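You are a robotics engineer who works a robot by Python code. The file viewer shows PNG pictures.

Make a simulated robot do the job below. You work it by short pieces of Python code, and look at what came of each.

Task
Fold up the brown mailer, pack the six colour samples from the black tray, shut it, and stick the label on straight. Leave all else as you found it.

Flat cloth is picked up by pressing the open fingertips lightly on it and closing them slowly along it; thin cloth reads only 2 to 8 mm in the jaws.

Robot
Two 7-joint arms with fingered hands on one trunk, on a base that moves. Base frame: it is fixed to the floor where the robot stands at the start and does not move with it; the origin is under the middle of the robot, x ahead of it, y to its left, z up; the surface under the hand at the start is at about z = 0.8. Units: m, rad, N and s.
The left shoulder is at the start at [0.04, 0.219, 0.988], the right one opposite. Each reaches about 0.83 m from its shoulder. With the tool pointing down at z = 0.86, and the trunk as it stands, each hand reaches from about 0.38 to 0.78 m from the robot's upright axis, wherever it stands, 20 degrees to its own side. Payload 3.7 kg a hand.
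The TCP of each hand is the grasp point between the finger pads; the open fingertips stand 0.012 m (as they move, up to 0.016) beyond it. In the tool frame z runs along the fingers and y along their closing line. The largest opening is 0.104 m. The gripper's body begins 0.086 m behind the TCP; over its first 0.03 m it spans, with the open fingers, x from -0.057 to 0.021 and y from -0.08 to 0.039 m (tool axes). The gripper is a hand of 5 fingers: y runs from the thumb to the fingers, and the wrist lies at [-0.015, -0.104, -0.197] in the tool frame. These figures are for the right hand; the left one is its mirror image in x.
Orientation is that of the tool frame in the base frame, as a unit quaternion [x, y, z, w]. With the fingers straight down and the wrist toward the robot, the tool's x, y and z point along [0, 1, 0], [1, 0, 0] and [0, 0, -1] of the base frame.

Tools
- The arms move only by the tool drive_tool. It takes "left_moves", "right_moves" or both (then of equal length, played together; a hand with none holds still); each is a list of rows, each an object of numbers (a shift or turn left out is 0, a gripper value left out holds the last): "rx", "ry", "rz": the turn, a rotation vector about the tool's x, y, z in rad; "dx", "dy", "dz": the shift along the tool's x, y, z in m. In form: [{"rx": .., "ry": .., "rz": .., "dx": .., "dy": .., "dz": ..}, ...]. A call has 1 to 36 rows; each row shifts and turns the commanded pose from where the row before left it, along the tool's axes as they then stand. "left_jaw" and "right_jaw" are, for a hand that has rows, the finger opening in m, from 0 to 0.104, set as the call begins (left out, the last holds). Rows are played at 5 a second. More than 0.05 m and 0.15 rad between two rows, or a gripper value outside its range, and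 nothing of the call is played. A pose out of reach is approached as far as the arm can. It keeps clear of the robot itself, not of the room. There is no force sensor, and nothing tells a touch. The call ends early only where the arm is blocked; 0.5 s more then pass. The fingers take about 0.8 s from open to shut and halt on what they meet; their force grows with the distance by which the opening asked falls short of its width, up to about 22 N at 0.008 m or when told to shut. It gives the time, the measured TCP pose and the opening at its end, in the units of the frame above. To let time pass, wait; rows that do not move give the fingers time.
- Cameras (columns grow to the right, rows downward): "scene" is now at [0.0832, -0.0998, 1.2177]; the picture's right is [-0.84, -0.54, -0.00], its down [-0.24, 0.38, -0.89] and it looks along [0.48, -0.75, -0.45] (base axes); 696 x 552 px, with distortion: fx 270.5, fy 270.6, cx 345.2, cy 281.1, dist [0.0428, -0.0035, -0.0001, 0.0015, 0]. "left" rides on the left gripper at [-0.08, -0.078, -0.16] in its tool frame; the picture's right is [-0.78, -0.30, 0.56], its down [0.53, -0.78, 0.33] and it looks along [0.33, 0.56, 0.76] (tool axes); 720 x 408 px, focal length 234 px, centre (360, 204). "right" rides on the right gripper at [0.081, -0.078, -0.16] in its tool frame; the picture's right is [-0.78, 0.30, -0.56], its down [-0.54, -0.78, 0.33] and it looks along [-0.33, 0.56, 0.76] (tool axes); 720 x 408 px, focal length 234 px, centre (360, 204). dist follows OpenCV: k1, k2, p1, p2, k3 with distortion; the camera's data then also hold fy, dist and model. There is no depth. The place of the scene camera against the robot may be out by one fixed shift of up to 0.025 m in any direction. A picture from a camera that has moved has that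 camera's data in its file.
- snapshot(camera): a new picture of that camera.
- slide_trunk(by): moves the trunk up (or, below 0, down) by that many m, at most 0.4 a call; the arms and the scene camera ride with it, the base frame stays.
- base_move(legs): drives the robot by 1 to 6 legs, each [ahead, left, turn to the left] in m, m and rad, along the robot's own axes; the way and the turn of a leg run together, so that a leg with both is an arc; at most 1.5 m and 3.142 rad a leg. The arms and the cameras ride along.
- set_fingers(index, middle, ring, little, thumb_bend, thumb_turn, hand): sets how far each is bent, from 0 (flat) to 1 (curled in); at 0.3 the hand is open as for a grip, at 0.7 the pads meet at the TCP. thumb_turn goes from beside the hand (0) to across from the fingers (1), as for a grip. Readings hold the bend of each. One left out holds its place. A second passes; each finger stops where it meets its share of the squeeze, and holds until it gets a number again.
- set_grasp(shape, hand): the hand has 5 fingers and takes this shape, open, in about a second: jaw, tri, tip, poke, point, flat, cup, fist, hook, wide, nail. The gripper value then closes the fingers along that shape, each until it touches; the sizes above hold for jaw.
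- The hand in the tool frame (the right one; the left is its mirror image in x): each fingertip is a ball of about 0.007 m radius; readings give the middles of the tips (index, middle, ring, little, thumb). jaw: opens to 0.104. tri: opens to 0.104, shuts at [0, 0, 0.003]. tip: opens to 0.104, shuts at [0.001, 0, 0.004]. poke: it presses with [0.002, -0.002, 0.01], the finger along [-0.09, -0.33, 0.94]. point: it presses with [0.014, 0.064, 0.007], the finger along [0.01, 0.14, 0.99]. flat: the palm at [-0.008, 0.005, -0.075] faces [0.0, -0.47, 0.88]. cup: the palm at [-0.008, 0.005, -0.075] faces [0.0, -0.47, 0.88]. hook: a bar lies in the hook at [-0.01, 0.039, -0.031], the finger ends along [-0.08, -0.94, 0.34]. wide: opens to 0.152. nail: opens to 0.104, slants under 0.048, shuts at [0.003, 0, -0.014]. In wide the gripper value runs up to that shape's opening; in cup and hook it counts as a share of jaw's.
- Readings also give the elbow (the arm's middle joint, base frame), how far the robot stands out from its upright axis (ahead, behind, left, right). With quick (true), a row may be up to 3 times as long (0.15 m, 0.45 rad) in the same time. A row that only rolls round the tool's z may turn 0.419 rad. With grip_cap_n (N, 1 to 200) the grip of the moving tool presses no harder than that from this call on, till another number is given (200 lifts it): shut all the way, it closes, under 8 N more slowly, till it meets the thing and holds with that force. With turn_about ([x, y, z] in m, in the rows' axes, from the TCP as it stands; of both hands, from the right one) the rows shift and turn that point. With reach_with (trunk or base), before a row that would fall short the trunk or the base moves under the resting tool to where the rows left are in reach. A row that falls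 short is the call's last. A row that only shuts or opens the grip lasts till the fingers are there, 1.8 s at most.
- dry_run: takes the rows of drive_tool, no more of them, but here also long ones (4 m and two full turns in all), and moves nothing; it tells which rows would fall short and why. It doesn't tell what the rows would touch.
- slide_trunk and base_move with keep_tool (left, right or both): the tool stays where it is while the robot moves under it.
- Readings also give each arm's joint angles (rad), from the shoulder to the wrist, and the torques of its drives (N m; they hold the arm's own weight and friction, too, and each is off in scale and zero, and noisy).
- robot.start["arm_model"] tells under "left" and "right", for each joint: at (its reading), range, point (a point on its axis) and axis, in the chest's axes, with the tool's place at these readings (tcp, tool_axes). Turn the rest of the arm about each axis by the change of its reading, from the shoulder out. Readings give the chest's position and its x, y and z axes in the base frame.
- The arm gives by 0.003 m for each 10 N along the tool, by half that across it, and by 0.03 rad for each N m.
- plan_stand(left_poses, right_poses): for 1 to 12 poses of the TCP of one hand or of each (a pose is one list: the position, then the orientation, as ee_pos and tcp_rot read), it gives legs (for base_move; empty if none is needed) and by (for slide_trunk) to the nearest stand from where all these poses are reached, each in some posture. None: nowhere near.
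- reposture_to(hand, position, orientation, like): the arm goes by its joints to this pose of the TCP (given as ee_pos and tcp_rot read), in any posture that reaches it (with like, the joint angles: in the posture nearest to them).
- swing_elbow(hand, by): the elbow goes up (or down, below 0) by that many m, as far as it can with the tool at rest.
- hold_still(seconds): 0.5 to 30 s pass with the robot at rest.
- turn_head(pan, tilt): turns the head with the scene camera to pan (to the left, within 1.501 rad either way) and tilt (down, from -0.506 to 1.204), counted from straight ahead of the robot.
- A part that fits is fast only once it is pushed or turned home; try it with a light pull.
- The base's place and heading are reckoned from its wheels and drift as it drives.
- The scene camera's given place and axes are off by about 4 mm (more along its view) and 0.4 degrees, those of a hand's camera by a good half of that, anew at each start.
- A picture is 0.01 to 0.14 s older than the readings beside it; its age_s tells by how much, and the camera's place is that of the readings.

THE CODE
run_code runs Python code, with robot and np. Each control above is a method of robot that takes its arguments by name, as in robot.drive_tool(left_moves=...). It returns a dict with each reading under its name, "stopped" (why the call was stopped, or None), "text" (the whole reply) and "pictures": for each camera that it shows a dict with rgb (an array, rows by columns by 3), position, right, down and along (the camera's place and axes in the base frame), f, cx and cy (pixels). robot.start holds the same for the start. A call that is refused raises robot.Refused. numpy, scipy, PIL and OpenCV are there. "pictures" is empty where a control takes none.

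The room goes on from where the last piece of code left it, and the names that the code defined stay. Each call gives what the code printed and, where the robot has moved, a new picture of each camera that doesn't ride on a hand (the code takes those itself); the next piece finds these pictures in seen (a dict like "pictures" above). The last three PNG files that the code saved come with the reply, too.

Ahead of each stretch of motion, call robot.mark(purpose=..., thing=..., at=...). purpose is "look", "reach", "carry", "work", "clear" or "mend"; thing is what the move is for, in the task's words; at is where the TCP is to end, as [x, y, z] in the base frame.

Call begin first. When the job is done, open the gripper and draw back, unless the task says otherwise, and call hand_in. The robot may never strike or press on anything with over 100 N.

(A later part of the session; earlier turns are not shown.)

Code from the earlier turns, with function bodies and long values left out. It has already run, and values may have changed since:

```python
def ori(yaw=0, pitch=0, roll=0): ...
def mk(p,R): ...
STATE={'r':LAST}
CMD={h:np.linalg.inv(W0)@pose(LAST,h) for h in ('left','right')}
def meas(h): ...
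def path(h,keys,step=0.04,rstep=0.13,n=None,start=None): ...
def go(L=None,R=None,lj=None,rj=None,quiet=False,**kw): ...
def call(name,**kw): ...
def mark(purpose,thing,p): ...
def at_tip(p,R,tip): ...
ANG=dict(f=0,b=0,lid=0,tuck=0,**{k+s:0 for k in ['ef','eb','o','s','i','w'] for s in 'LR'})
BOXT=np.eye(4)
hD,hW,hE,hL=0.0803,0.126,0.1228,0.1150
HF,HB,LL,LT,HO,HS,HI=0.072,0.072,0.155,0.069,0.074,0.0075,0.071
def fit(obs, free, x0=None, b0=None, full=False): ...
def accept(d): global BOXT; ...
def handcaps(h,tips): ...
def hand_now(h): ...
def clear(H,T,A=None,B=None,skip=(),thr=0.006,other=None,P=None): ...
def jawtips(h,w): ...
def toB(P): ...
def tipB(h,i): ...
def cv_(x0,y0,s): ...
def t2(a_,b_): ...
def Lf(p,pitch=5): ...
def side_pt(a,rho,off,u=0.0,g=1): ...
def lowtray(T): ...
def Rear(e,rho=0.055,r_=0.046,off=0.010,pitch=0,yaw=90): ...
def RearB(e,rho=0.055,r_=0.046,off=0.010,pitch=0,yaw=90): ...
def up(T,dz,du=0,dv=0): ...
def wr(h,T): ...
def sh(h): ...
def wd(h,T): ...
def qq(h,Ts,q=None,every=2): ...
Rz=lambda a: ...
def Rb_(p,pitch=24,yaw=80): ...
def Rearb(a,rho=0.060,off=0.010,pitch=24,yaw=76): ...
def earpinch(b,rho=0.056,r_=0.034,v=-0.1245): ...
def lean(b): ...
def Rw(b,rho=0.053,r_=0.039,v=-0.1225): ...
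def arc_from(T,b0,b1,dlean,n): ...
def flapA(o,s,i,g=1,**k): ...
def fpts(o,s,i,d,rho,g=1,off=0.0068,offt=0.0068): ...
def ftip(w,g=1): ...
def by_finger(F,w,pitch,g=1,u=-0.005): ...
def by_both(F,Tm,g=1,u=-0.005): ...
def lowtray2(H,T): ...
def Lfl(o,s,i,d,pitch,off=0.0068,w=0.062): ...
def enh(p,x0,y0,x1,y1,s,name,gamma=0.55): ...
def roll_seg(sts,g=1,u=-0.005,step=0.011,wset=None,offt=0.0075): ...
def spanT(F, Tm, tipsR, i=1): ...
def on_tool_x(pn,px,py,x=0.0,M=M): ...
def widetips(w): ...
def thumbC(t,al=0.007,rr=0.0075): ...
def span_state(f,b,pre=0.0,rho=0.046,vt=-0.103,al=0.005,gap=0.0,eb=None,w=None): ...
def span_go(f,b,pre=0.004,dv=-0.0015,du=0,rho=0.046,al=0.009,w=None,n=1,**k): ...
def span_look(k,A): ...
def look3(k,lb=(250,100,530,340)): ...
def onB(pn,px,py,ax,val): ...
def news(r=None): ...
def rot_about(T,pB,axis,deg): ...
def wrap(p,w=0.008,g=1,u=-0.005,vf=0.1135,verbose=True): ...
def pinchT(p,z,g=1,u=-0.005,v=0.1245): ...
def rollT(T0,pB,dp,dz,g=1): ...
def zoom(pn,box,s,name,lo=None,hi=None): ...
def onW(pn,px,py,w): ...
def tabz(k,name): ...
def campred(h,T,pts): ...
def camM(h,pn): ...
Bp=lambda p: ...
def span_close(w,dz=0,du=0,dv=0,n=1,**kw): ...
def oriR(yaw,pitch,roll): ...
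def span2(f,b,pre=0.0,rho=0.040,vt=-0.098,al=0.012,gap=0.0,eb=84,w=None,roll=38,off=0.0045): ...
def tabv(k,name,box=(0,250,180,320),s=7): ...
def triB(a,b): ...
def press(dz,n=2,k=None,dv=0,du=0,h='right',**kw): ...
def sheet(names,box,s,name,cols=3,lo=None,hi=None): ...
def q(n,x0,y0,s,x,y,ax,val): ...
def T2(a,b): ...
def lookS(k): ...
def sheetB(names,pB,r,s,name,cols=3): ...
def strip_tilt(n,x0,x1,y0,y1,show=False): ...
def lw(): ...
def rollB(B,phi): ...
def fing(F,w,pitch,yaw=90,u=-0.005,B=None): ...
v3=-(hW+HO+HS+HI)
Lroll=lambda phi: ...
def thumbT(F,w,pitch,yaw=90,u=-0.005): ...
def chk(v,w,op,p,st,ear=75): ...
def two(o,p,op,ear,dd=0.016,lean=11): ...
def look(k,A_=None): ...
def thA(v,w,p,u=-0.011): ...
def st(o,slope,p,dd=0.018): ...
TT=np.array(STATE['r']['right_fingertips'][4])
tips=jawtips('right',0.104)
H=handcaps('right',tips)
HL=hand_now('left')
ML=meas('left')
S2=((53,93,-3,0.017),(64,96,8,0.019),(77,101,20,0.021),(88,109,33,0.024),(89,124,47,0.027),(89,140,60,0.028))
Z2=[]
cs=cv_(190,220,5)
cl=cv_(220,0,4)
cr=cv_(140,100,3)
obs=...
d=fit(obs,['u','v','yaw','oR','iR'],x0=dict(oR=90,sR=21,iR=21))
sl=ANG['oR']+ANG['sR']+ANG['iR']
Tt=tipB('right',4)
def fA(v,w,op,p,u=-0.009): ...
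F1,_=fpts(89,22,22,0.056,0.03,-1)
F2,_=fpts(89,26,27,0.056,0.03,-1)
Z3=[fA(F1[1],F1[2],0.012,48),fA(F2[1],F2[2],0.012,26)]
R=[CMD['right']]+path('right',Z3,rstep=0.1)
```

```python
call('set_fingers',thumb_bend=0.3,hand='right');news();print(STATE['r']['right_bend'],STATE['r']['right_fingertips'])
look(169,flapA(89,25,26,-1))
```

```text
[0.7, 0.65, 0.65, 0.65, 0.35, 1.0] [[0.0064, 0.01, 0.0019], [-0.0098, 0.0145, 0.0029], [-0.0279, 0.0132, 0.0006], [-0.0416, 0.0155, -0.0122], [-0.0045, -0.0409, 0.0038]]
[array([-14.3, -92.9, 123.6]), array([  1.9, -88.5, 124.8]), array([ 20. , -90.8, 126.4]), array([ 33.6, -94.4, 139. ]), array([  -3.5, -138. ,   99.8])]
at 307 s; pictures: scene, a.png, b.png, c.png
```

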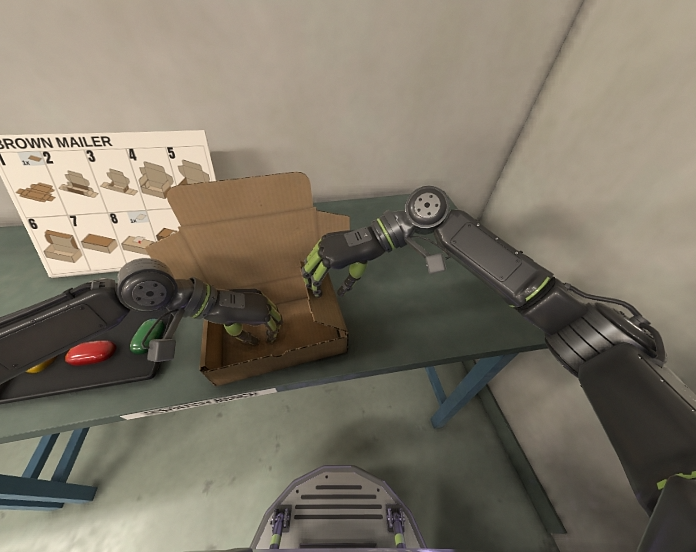

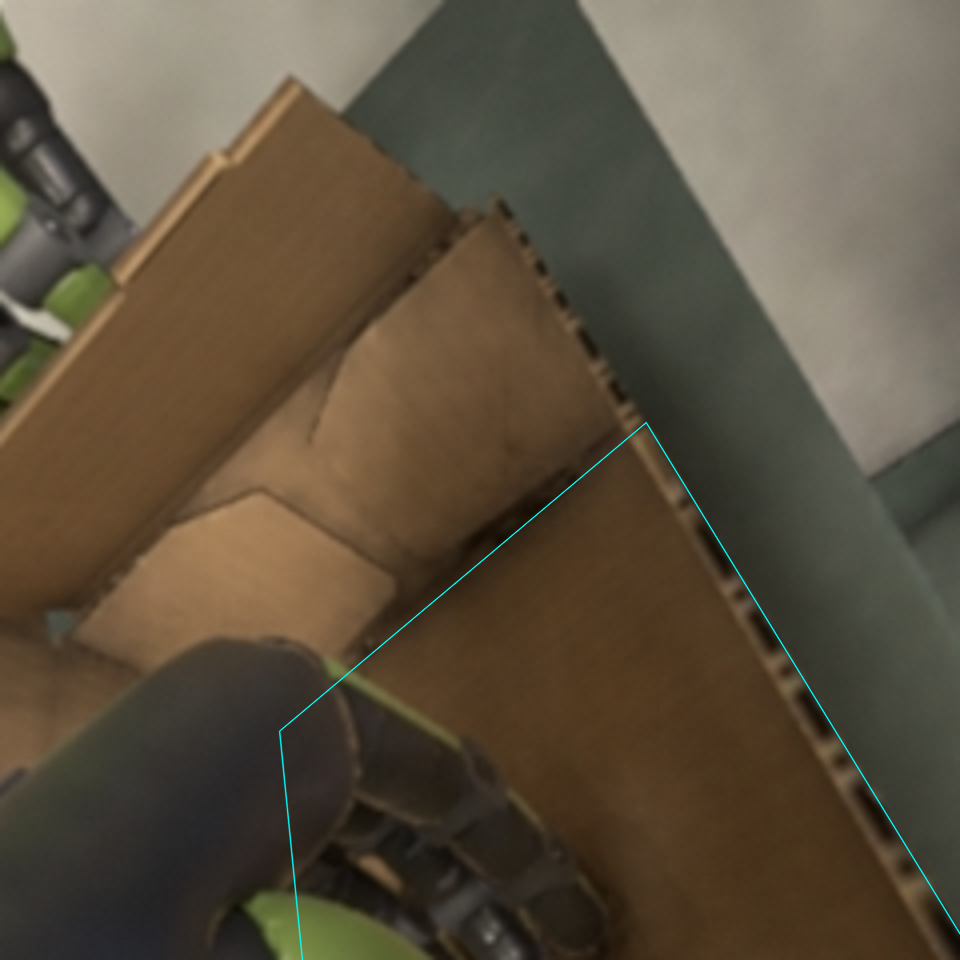

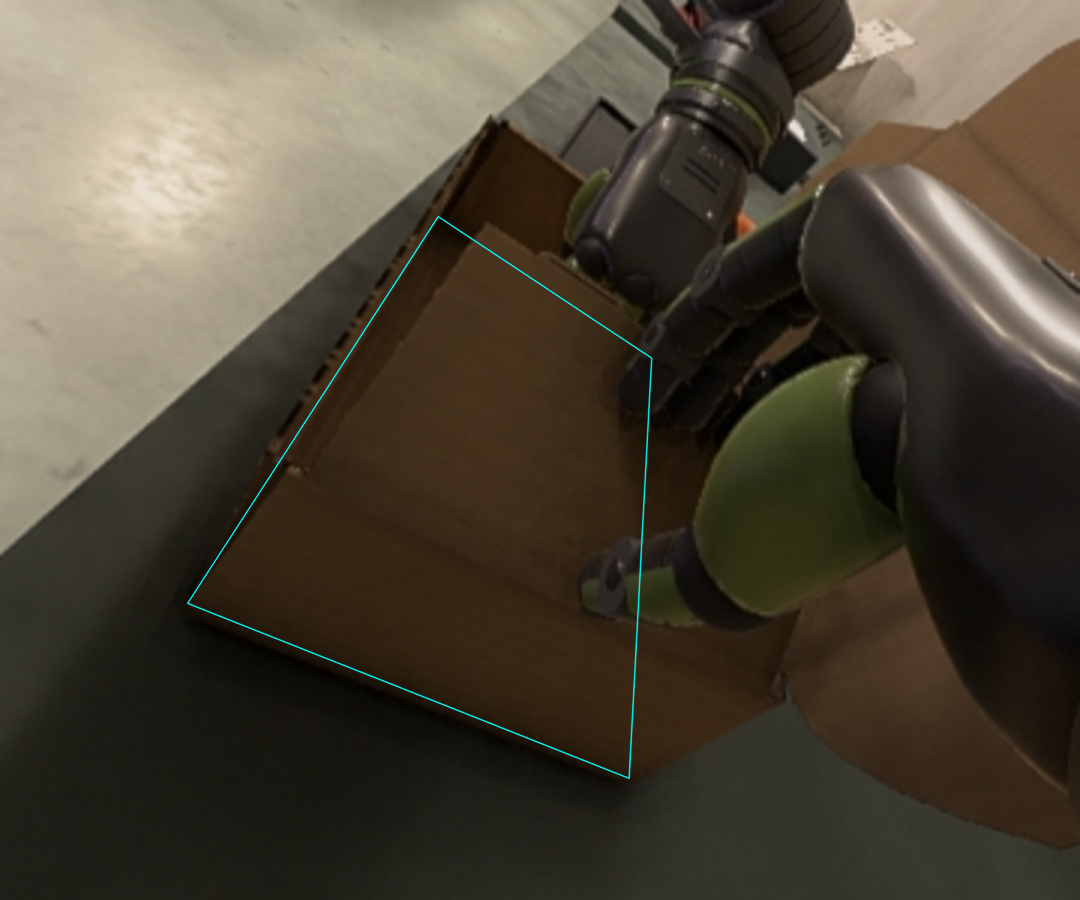

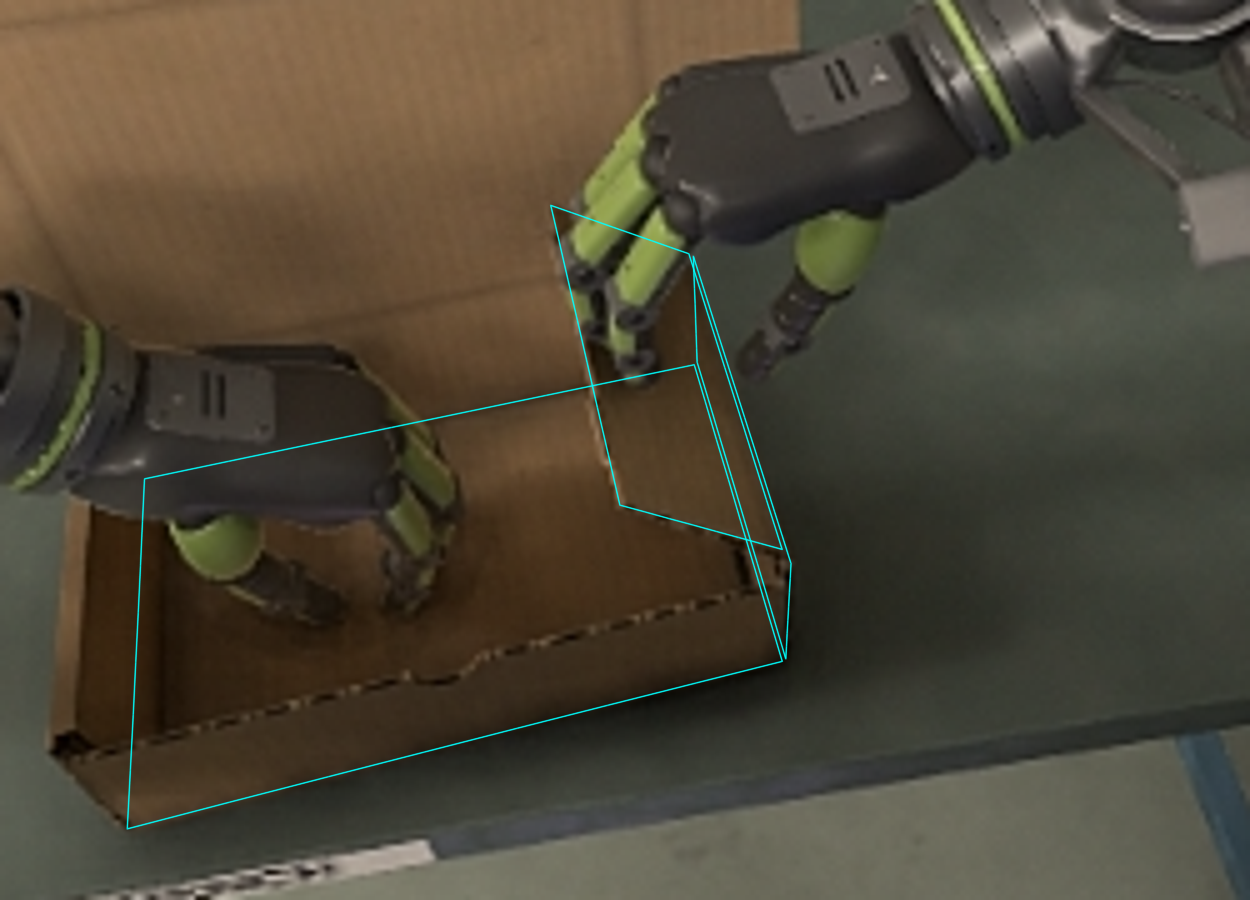

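```python
OP=0.06;H=handcaps('right',jawtips('right',OP));HL=hand_now('left');ML=meas('left')
Fn=(tipB('right',0)+tipB('right',1))/2;print(Fn)
Z=[fA(Fn[1],Fn[2],OP,26)]
for slope,p,dd in ((152,25,0.054),(166,22,0.055),(180,19,0.056),(193,19,0.056),(205,22,0.056)):
    F,_=fpts(90,(slope-90)*0.42,(slope-90)*0.58,dd,0.03,-1);T=fA(F[1],F[2],OP,p);Z.append(T);Ta=up(T,0.0035,-0.002)
    print(slope,F.round(4),'thumb',(np.linalg.inv(BOXT)@Ta@np.r_[jawtips('right',OP)[4],1])[:3].round(4),clear(H,Ta,flapA(90,(slope-90)*0.42,(slope-90)*0.58,-1),thr=0.008,other=(HL,ML)))
```

```text
[-0.0062 -0.0907  0.1242]
152 [ 0.     -0.081   0.1153] thumb [-0.0094 -0.1496  0.0845] {'i2-iR': 0, 'm2-iR': 0, 'r2-iR': 4}
166 [ 0.     -0.0729  0.1036] thumb [-0.0094 -0.143   0.0765] {'t2-oR': 7, 't2-sR': 7, 'i2-iR': 0, 'm2-iR': 0, 'r2-iR': 4}
180 [ 0.     -0.0677  0.0902] thumb [-0.0094 -0.1392  0.0668] {'t2-efR': 7, 't2-oR': 3, 't2-sR': 5, 'i2-iR': 0, 'm2-iR': 0, 'r2-iR': 4}
193 [ 0.     -0.0668  0.077 ] thumb [-0.0094 -0.1383  0.0536] {'t2-efR': 5, 't1-oR': 4, 't2-oR': 2, 't1-sR': 4, 't2-sR': 7, 'i2-iR': 0, 'm2-iR': 0, 'r2-iR': 4}
205 [ 0.     -0.0686  0.065 ] thumb [-0.0094 -0.1387  0.0378] {'t2-efR': 6, 't1-oR': 6, 't2-oR': 3, 'i2-iR': 0, 'm2-iR': 0, 'r2-iR': 3}
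at 307 s; pictures: none, as the robot has not moved
```

```python
R=[Z[0],Z[0]]+path('right',Z[1:],step=0.012,rstep=0.08,start=Z[0]);print(len(R))
mark('work','right inner wall of the mailer',R[-1][:3,3])
go(R=R,rj=OP);news()
look(170,flapA(89,48,68,-1))
```

```text
8
right pos [-0.0086  0.0168  0.0522] err mm [-2.3 -0.4  2.5] rot 0.007 w 0.0611 q [ 0.96  0.48 -1.04  1.52  1.9  -1.17 -1.1 ] elb [-0.21 -0.33  0.16]
   tips [[-19.6, 51.6, 63.2], [-1.3, 54.4, 62.5], [15.5, 53.9, 66.7], [30.6, 52.9, 78.1], [-4.3, -16.8, 35.8]]
[array([-16.1, -68.9,  64.7]), array([  2.4, -68.4,  64. ]), array([ 19. , -70.9,  68.2]), array([ 33.9, -73.7,  79.6]), array([  -9.1, -138.7,   37.3])]
at 309 s; pictures: scene, a.png, b.png, c.png
```

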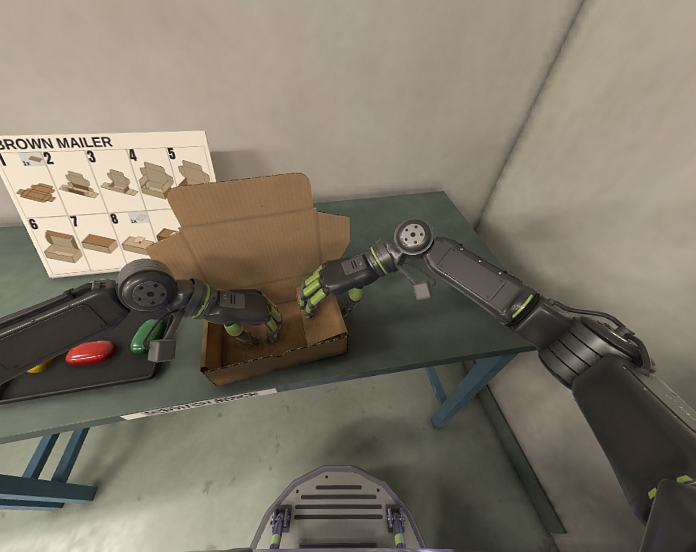

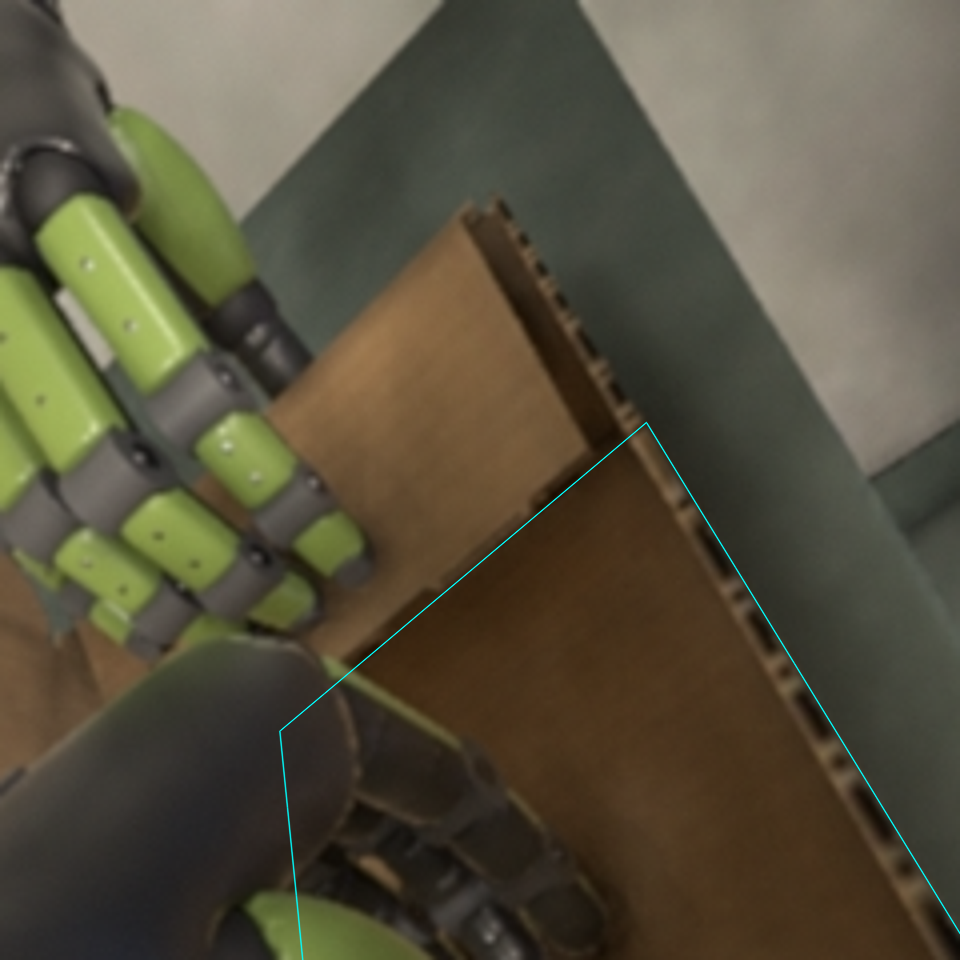

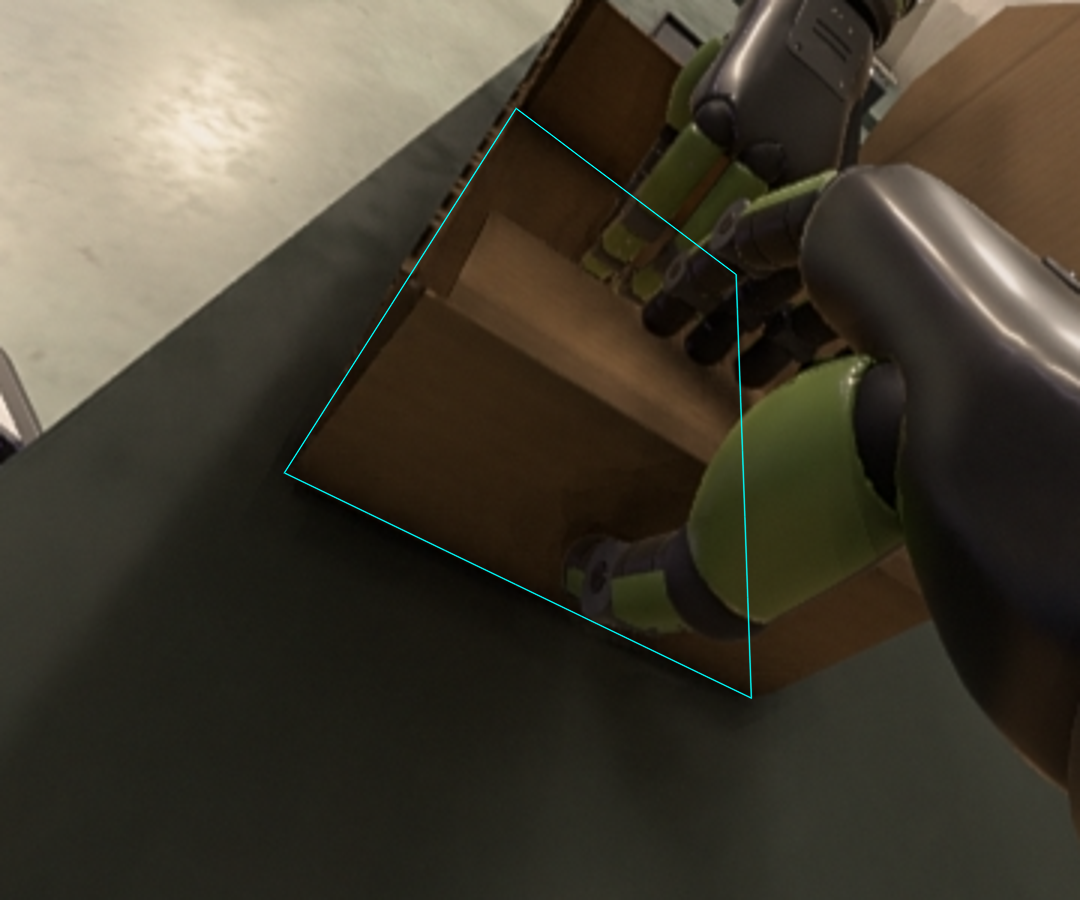

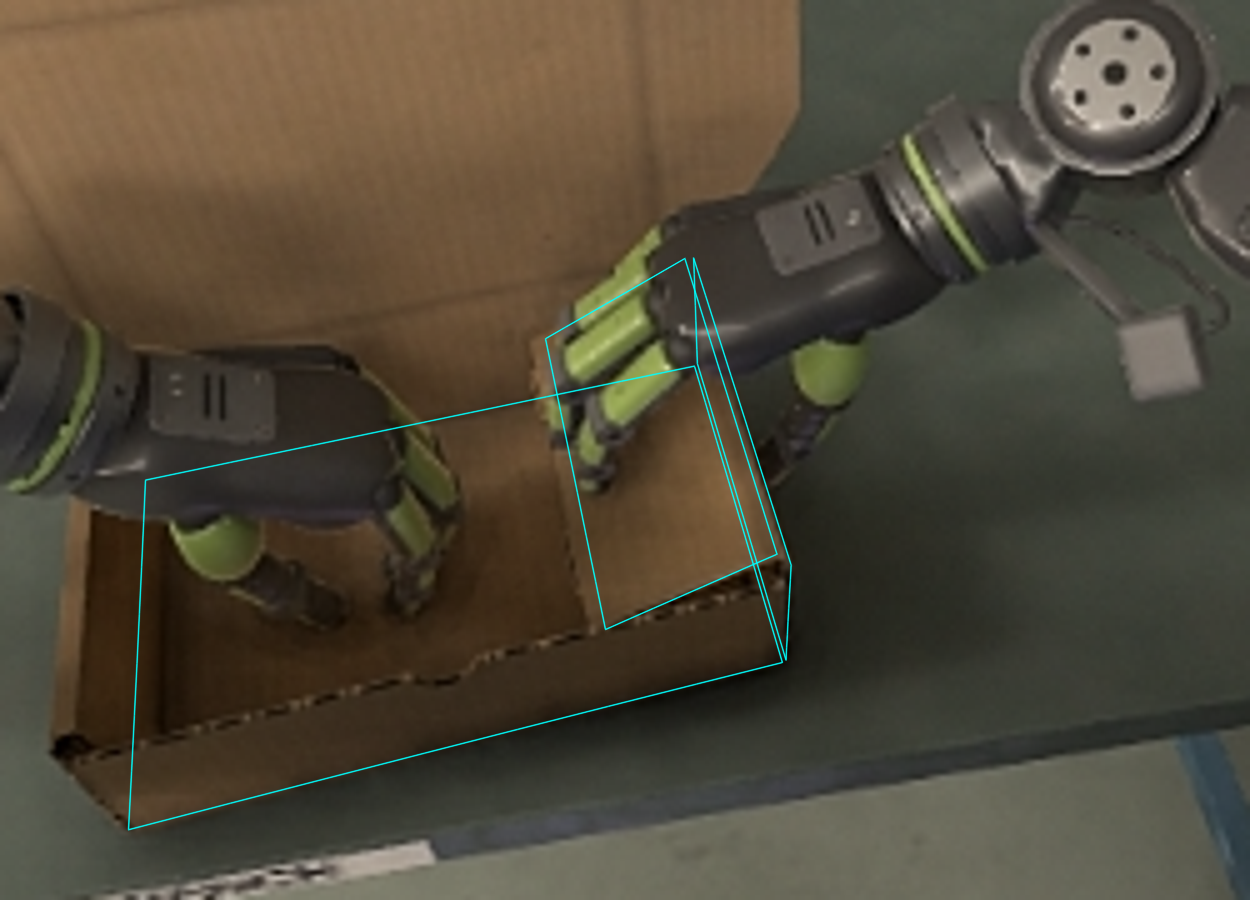

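```python
def rs(sts,offt=0.009):
    Ts=[by_both(*fpts(*s_,g=-1,offt=offt),g=-1,u=-0.009) for s_ in sts];w=Ts[-1][1]
    P=path('right',[up(t[0],-0.003,0.002) for t in Ts],step=0.011,rstep=0.1);print('opening',round(w,4),'pitch',round(Ts[-1][2],1),len(P),'rows')
    go(R=P,rj=w,quiet=True,grip_cap_n=200);news();print(STATE['r']['right_gripper_width'],[np.round(tipB('right',i)*1e3,1) for i in range(5)])
rs([(90,57,80,0.055,0.027)])
look(171,flapA(89,57,80,-1))
```

```text
opening 0.046 pitch 15.9 2 rows
0.0502 [array([-14.5, -77. ,  45.9]), array([  2.1, -75.7,  45.7]), array([ 18.6, -79.5,  48.9]), array([ 33.5, -83.1,  60.9]), array([  -9.6, -136.6,   29.7])]
[array([-14.5, -77. ,  45.9]), array([  2.1, -75.7,  45.7]), array([ 18.6, -79.5,  48.9]), array([ 33.5, -83.1,  60.9]), array([  -9.6, -136.6,   29.7])]
at 310 s; pictures: scene, a.png, b.png, c.png
```

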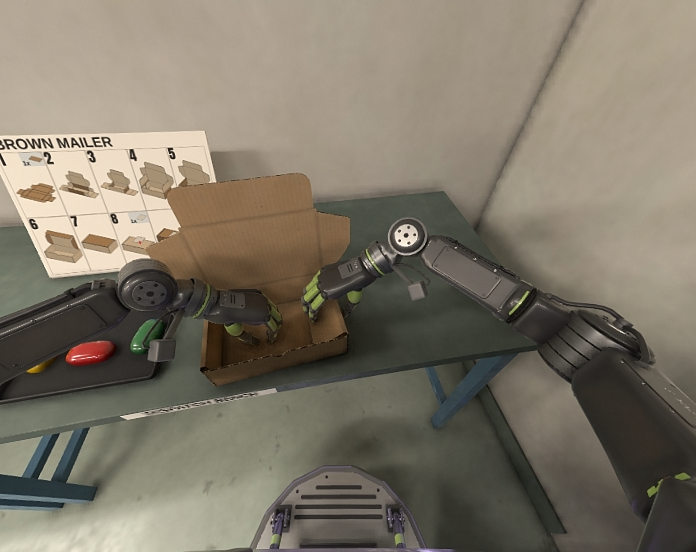

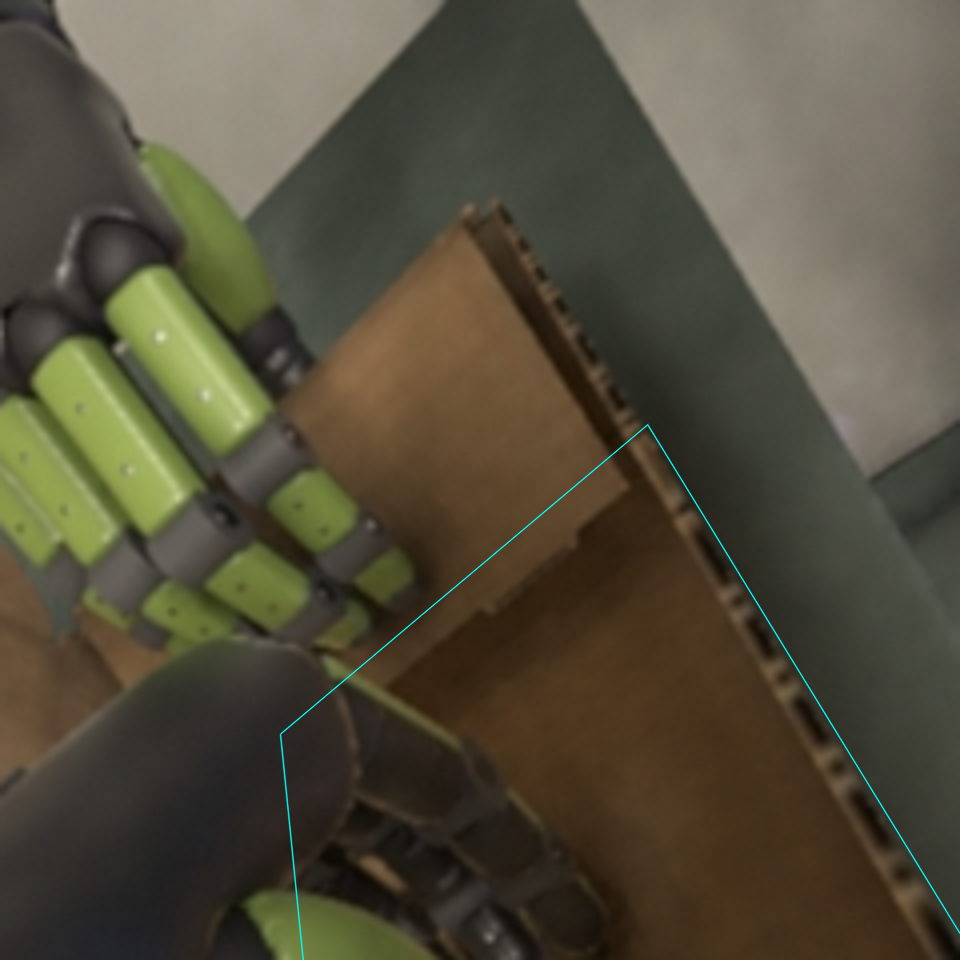

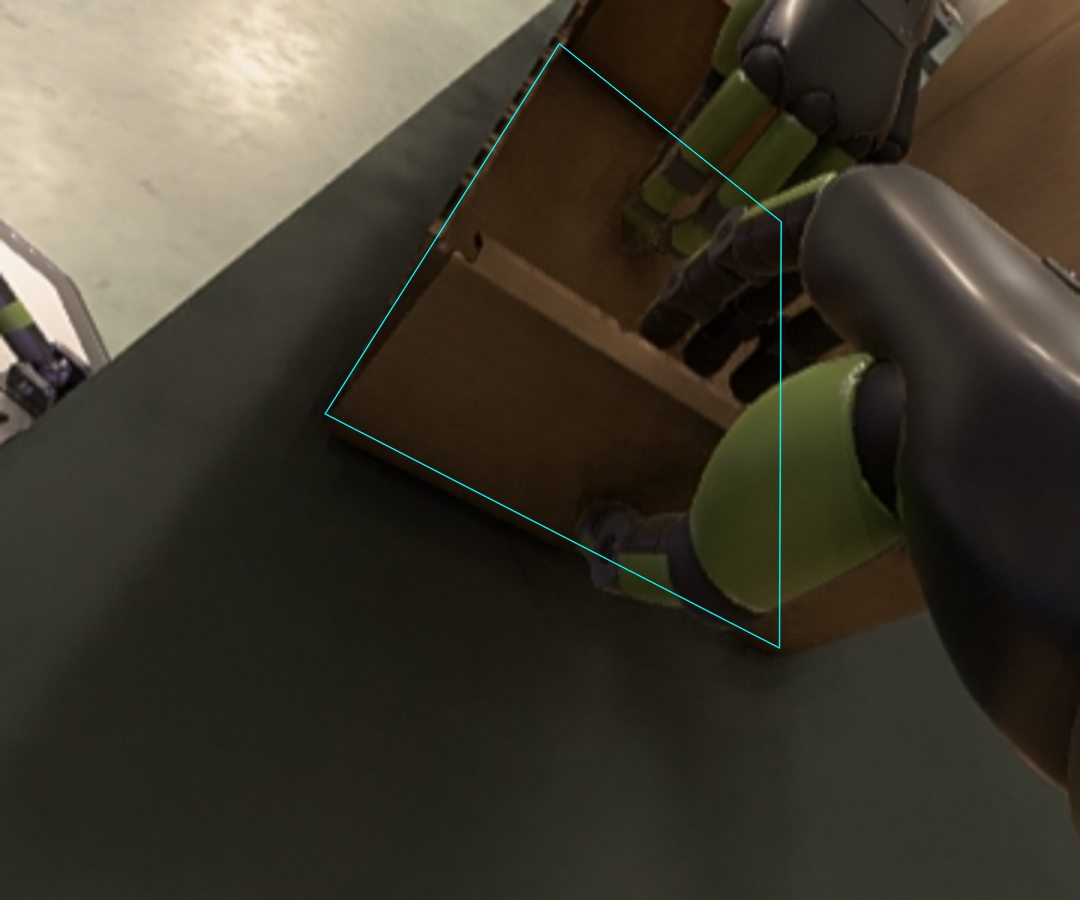

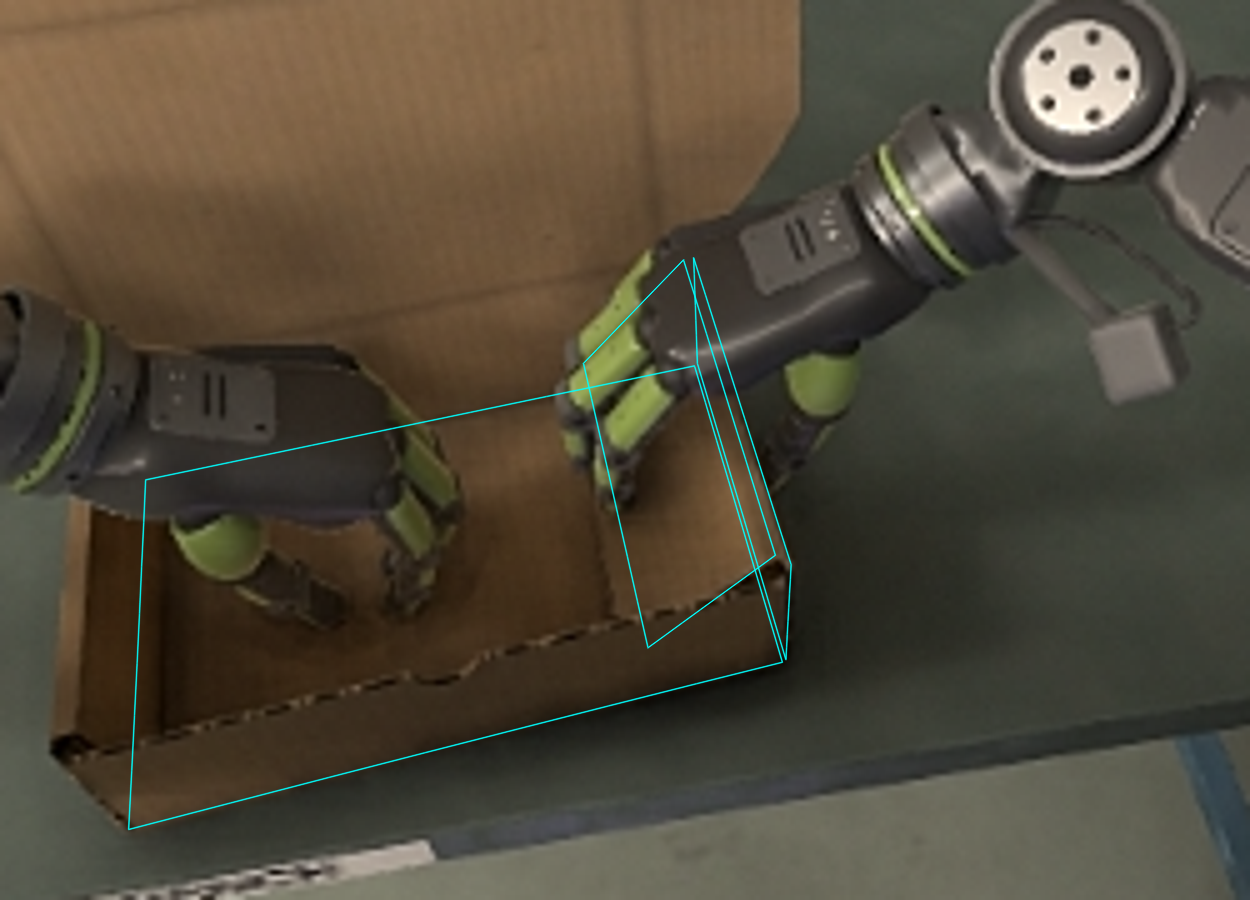

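```python
rs([(90,62,86,0.056,0.025),(90,66,92,0.056,0.022)])
look(172,flapA(89,66,90,-1))
```

```text
opening 0.0299 pitch 8.6 2 rows
0.0382 [array([-14. , -89.8,  31.3]), array([  3.4, -89.8,  30.8]), array([ 20. , -87.5,  35.9]), array([ 35. , -93.6,  46.8]), array([  -8.7, -137.6,   25.8])]
[array([-14. , -89.8,  31.3]), array([  3.4, -89.8,  30.8]), array([ 20. , -87.5,  35.9]), array([ 35. , -93.6,  46.8]), array([  -8.7, -137.6,   25.8])]
at 311 s; pictures: scene, a.png, b.png, c.png
```

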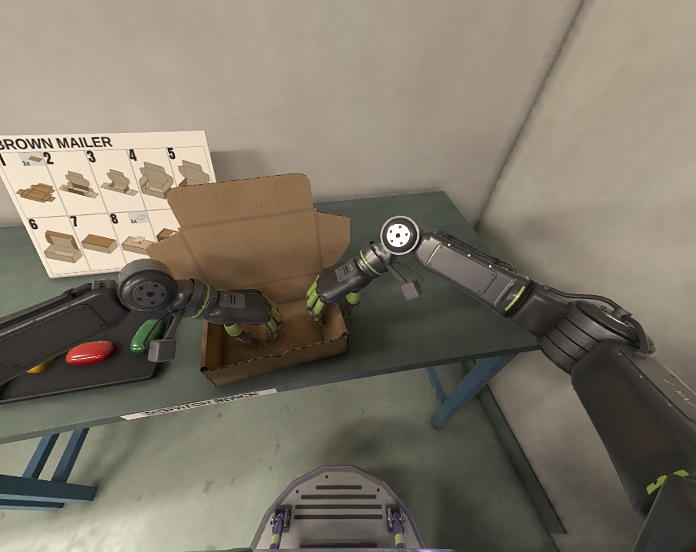

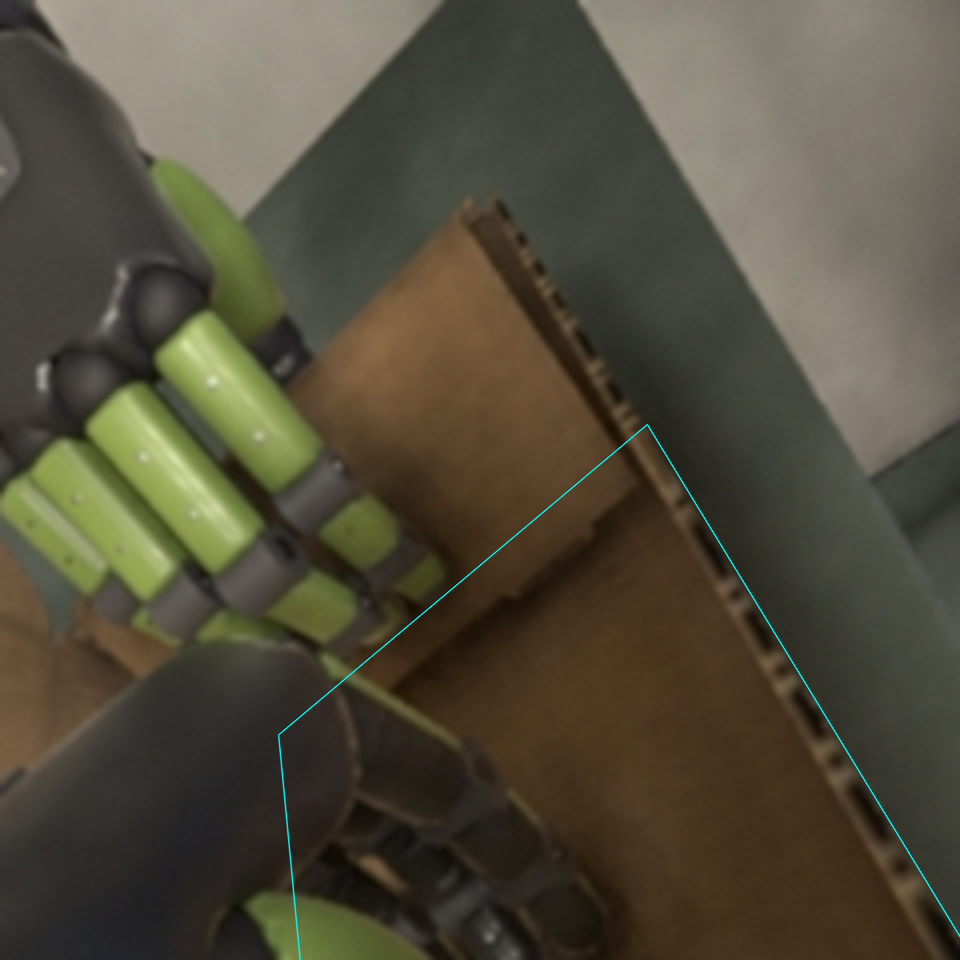

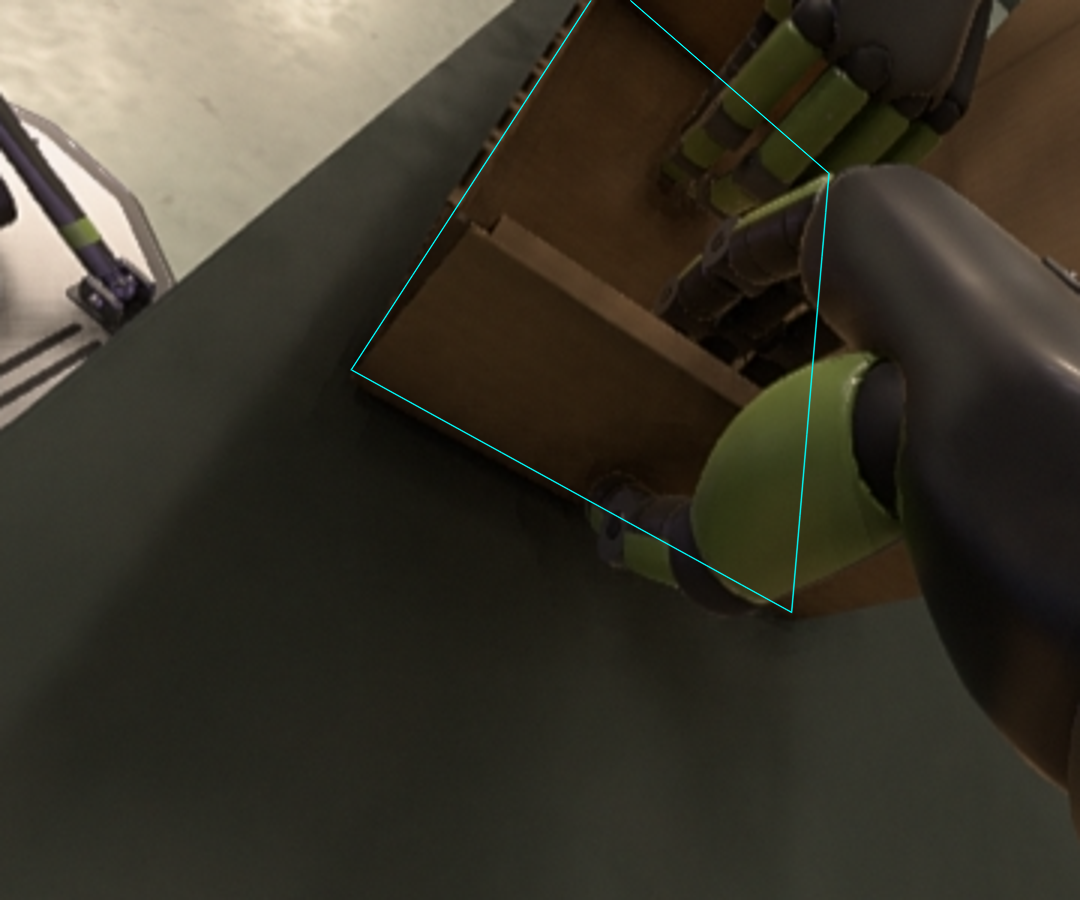

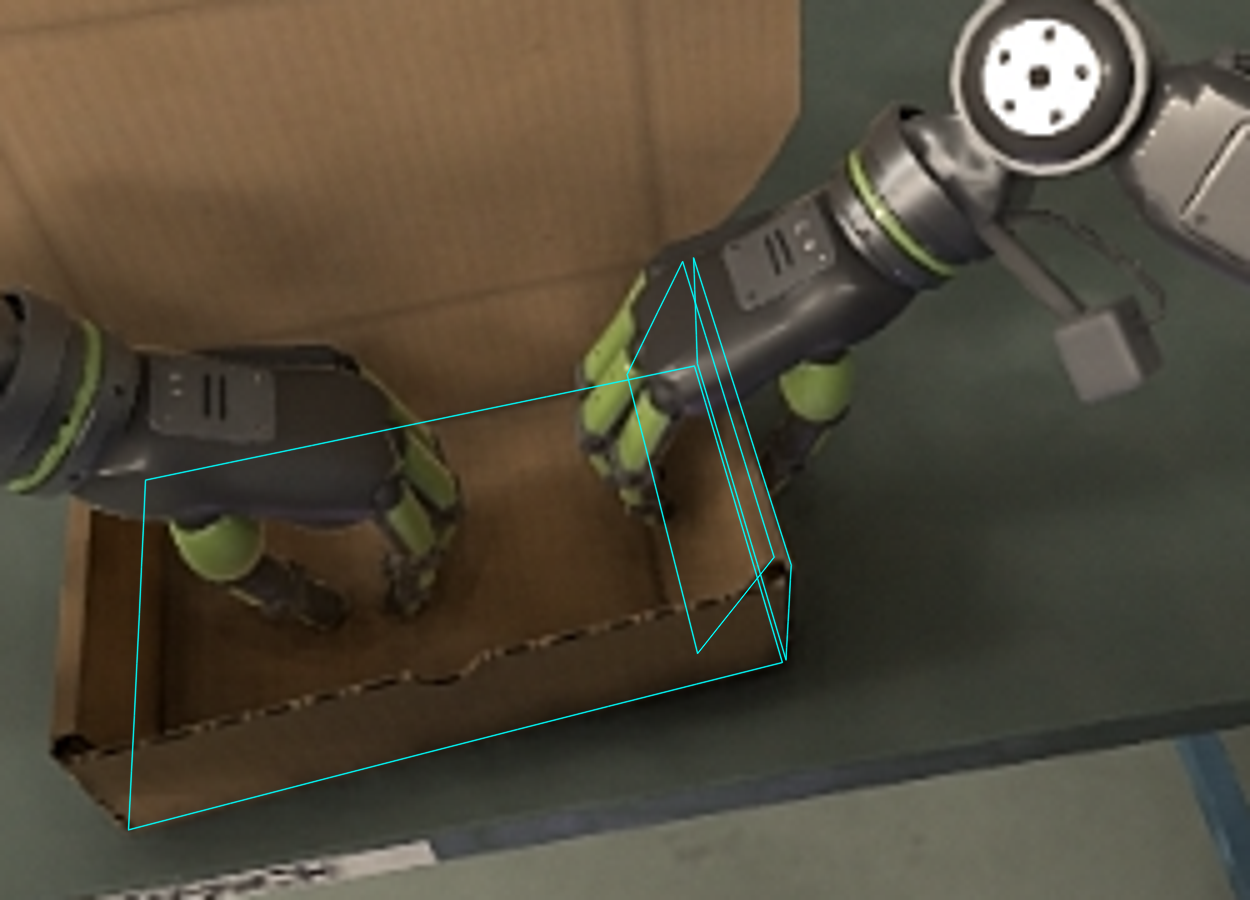

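```python
T=up(BOXT@mk([-0.009,-0.1255,0.022],ori(90,-1)),-0.003,0.002)
mark('work','right inner wall of the mailer',T[:3,3])
go(R=path('right',[T],n=2)+[T]*2,rj=0.0,grip_cap_n=200);news()
look(173,flapA(90,80,100,-1))
zoom('l173',(300,70,400,170),9,'b');zoom('r173',(260,120,400,240),8,'d')
```

```text
right pos [-0.0053 -0.0008  0.0261] err mm [-1.5  2.9  8.6] rot 0.022 w 0.0247 q [ 1.12  0.44 -1.22  1.56  1.62 -1.25 -0.85] elb [-0.18 -0.32  0.19]
   tips [[-13.0, 17.6, 22.7], [4.3, 20.0, 23.4], [20.7, 22.3, 26.2], [35.5, 22.5, 39.0], [-4.3, -14.0, 25.0]]
[array([ -13.7, -103.5,   24.2]), array([   3.8, -103.2,   24.9]), array([  20.4, -102.9,   27.7]), array([  35.1, -104.5,   40.5]), array([  -8.7, -136. ,   26.5])]
at 313 s; pictures: scene, c.png, b.png, d.png
```

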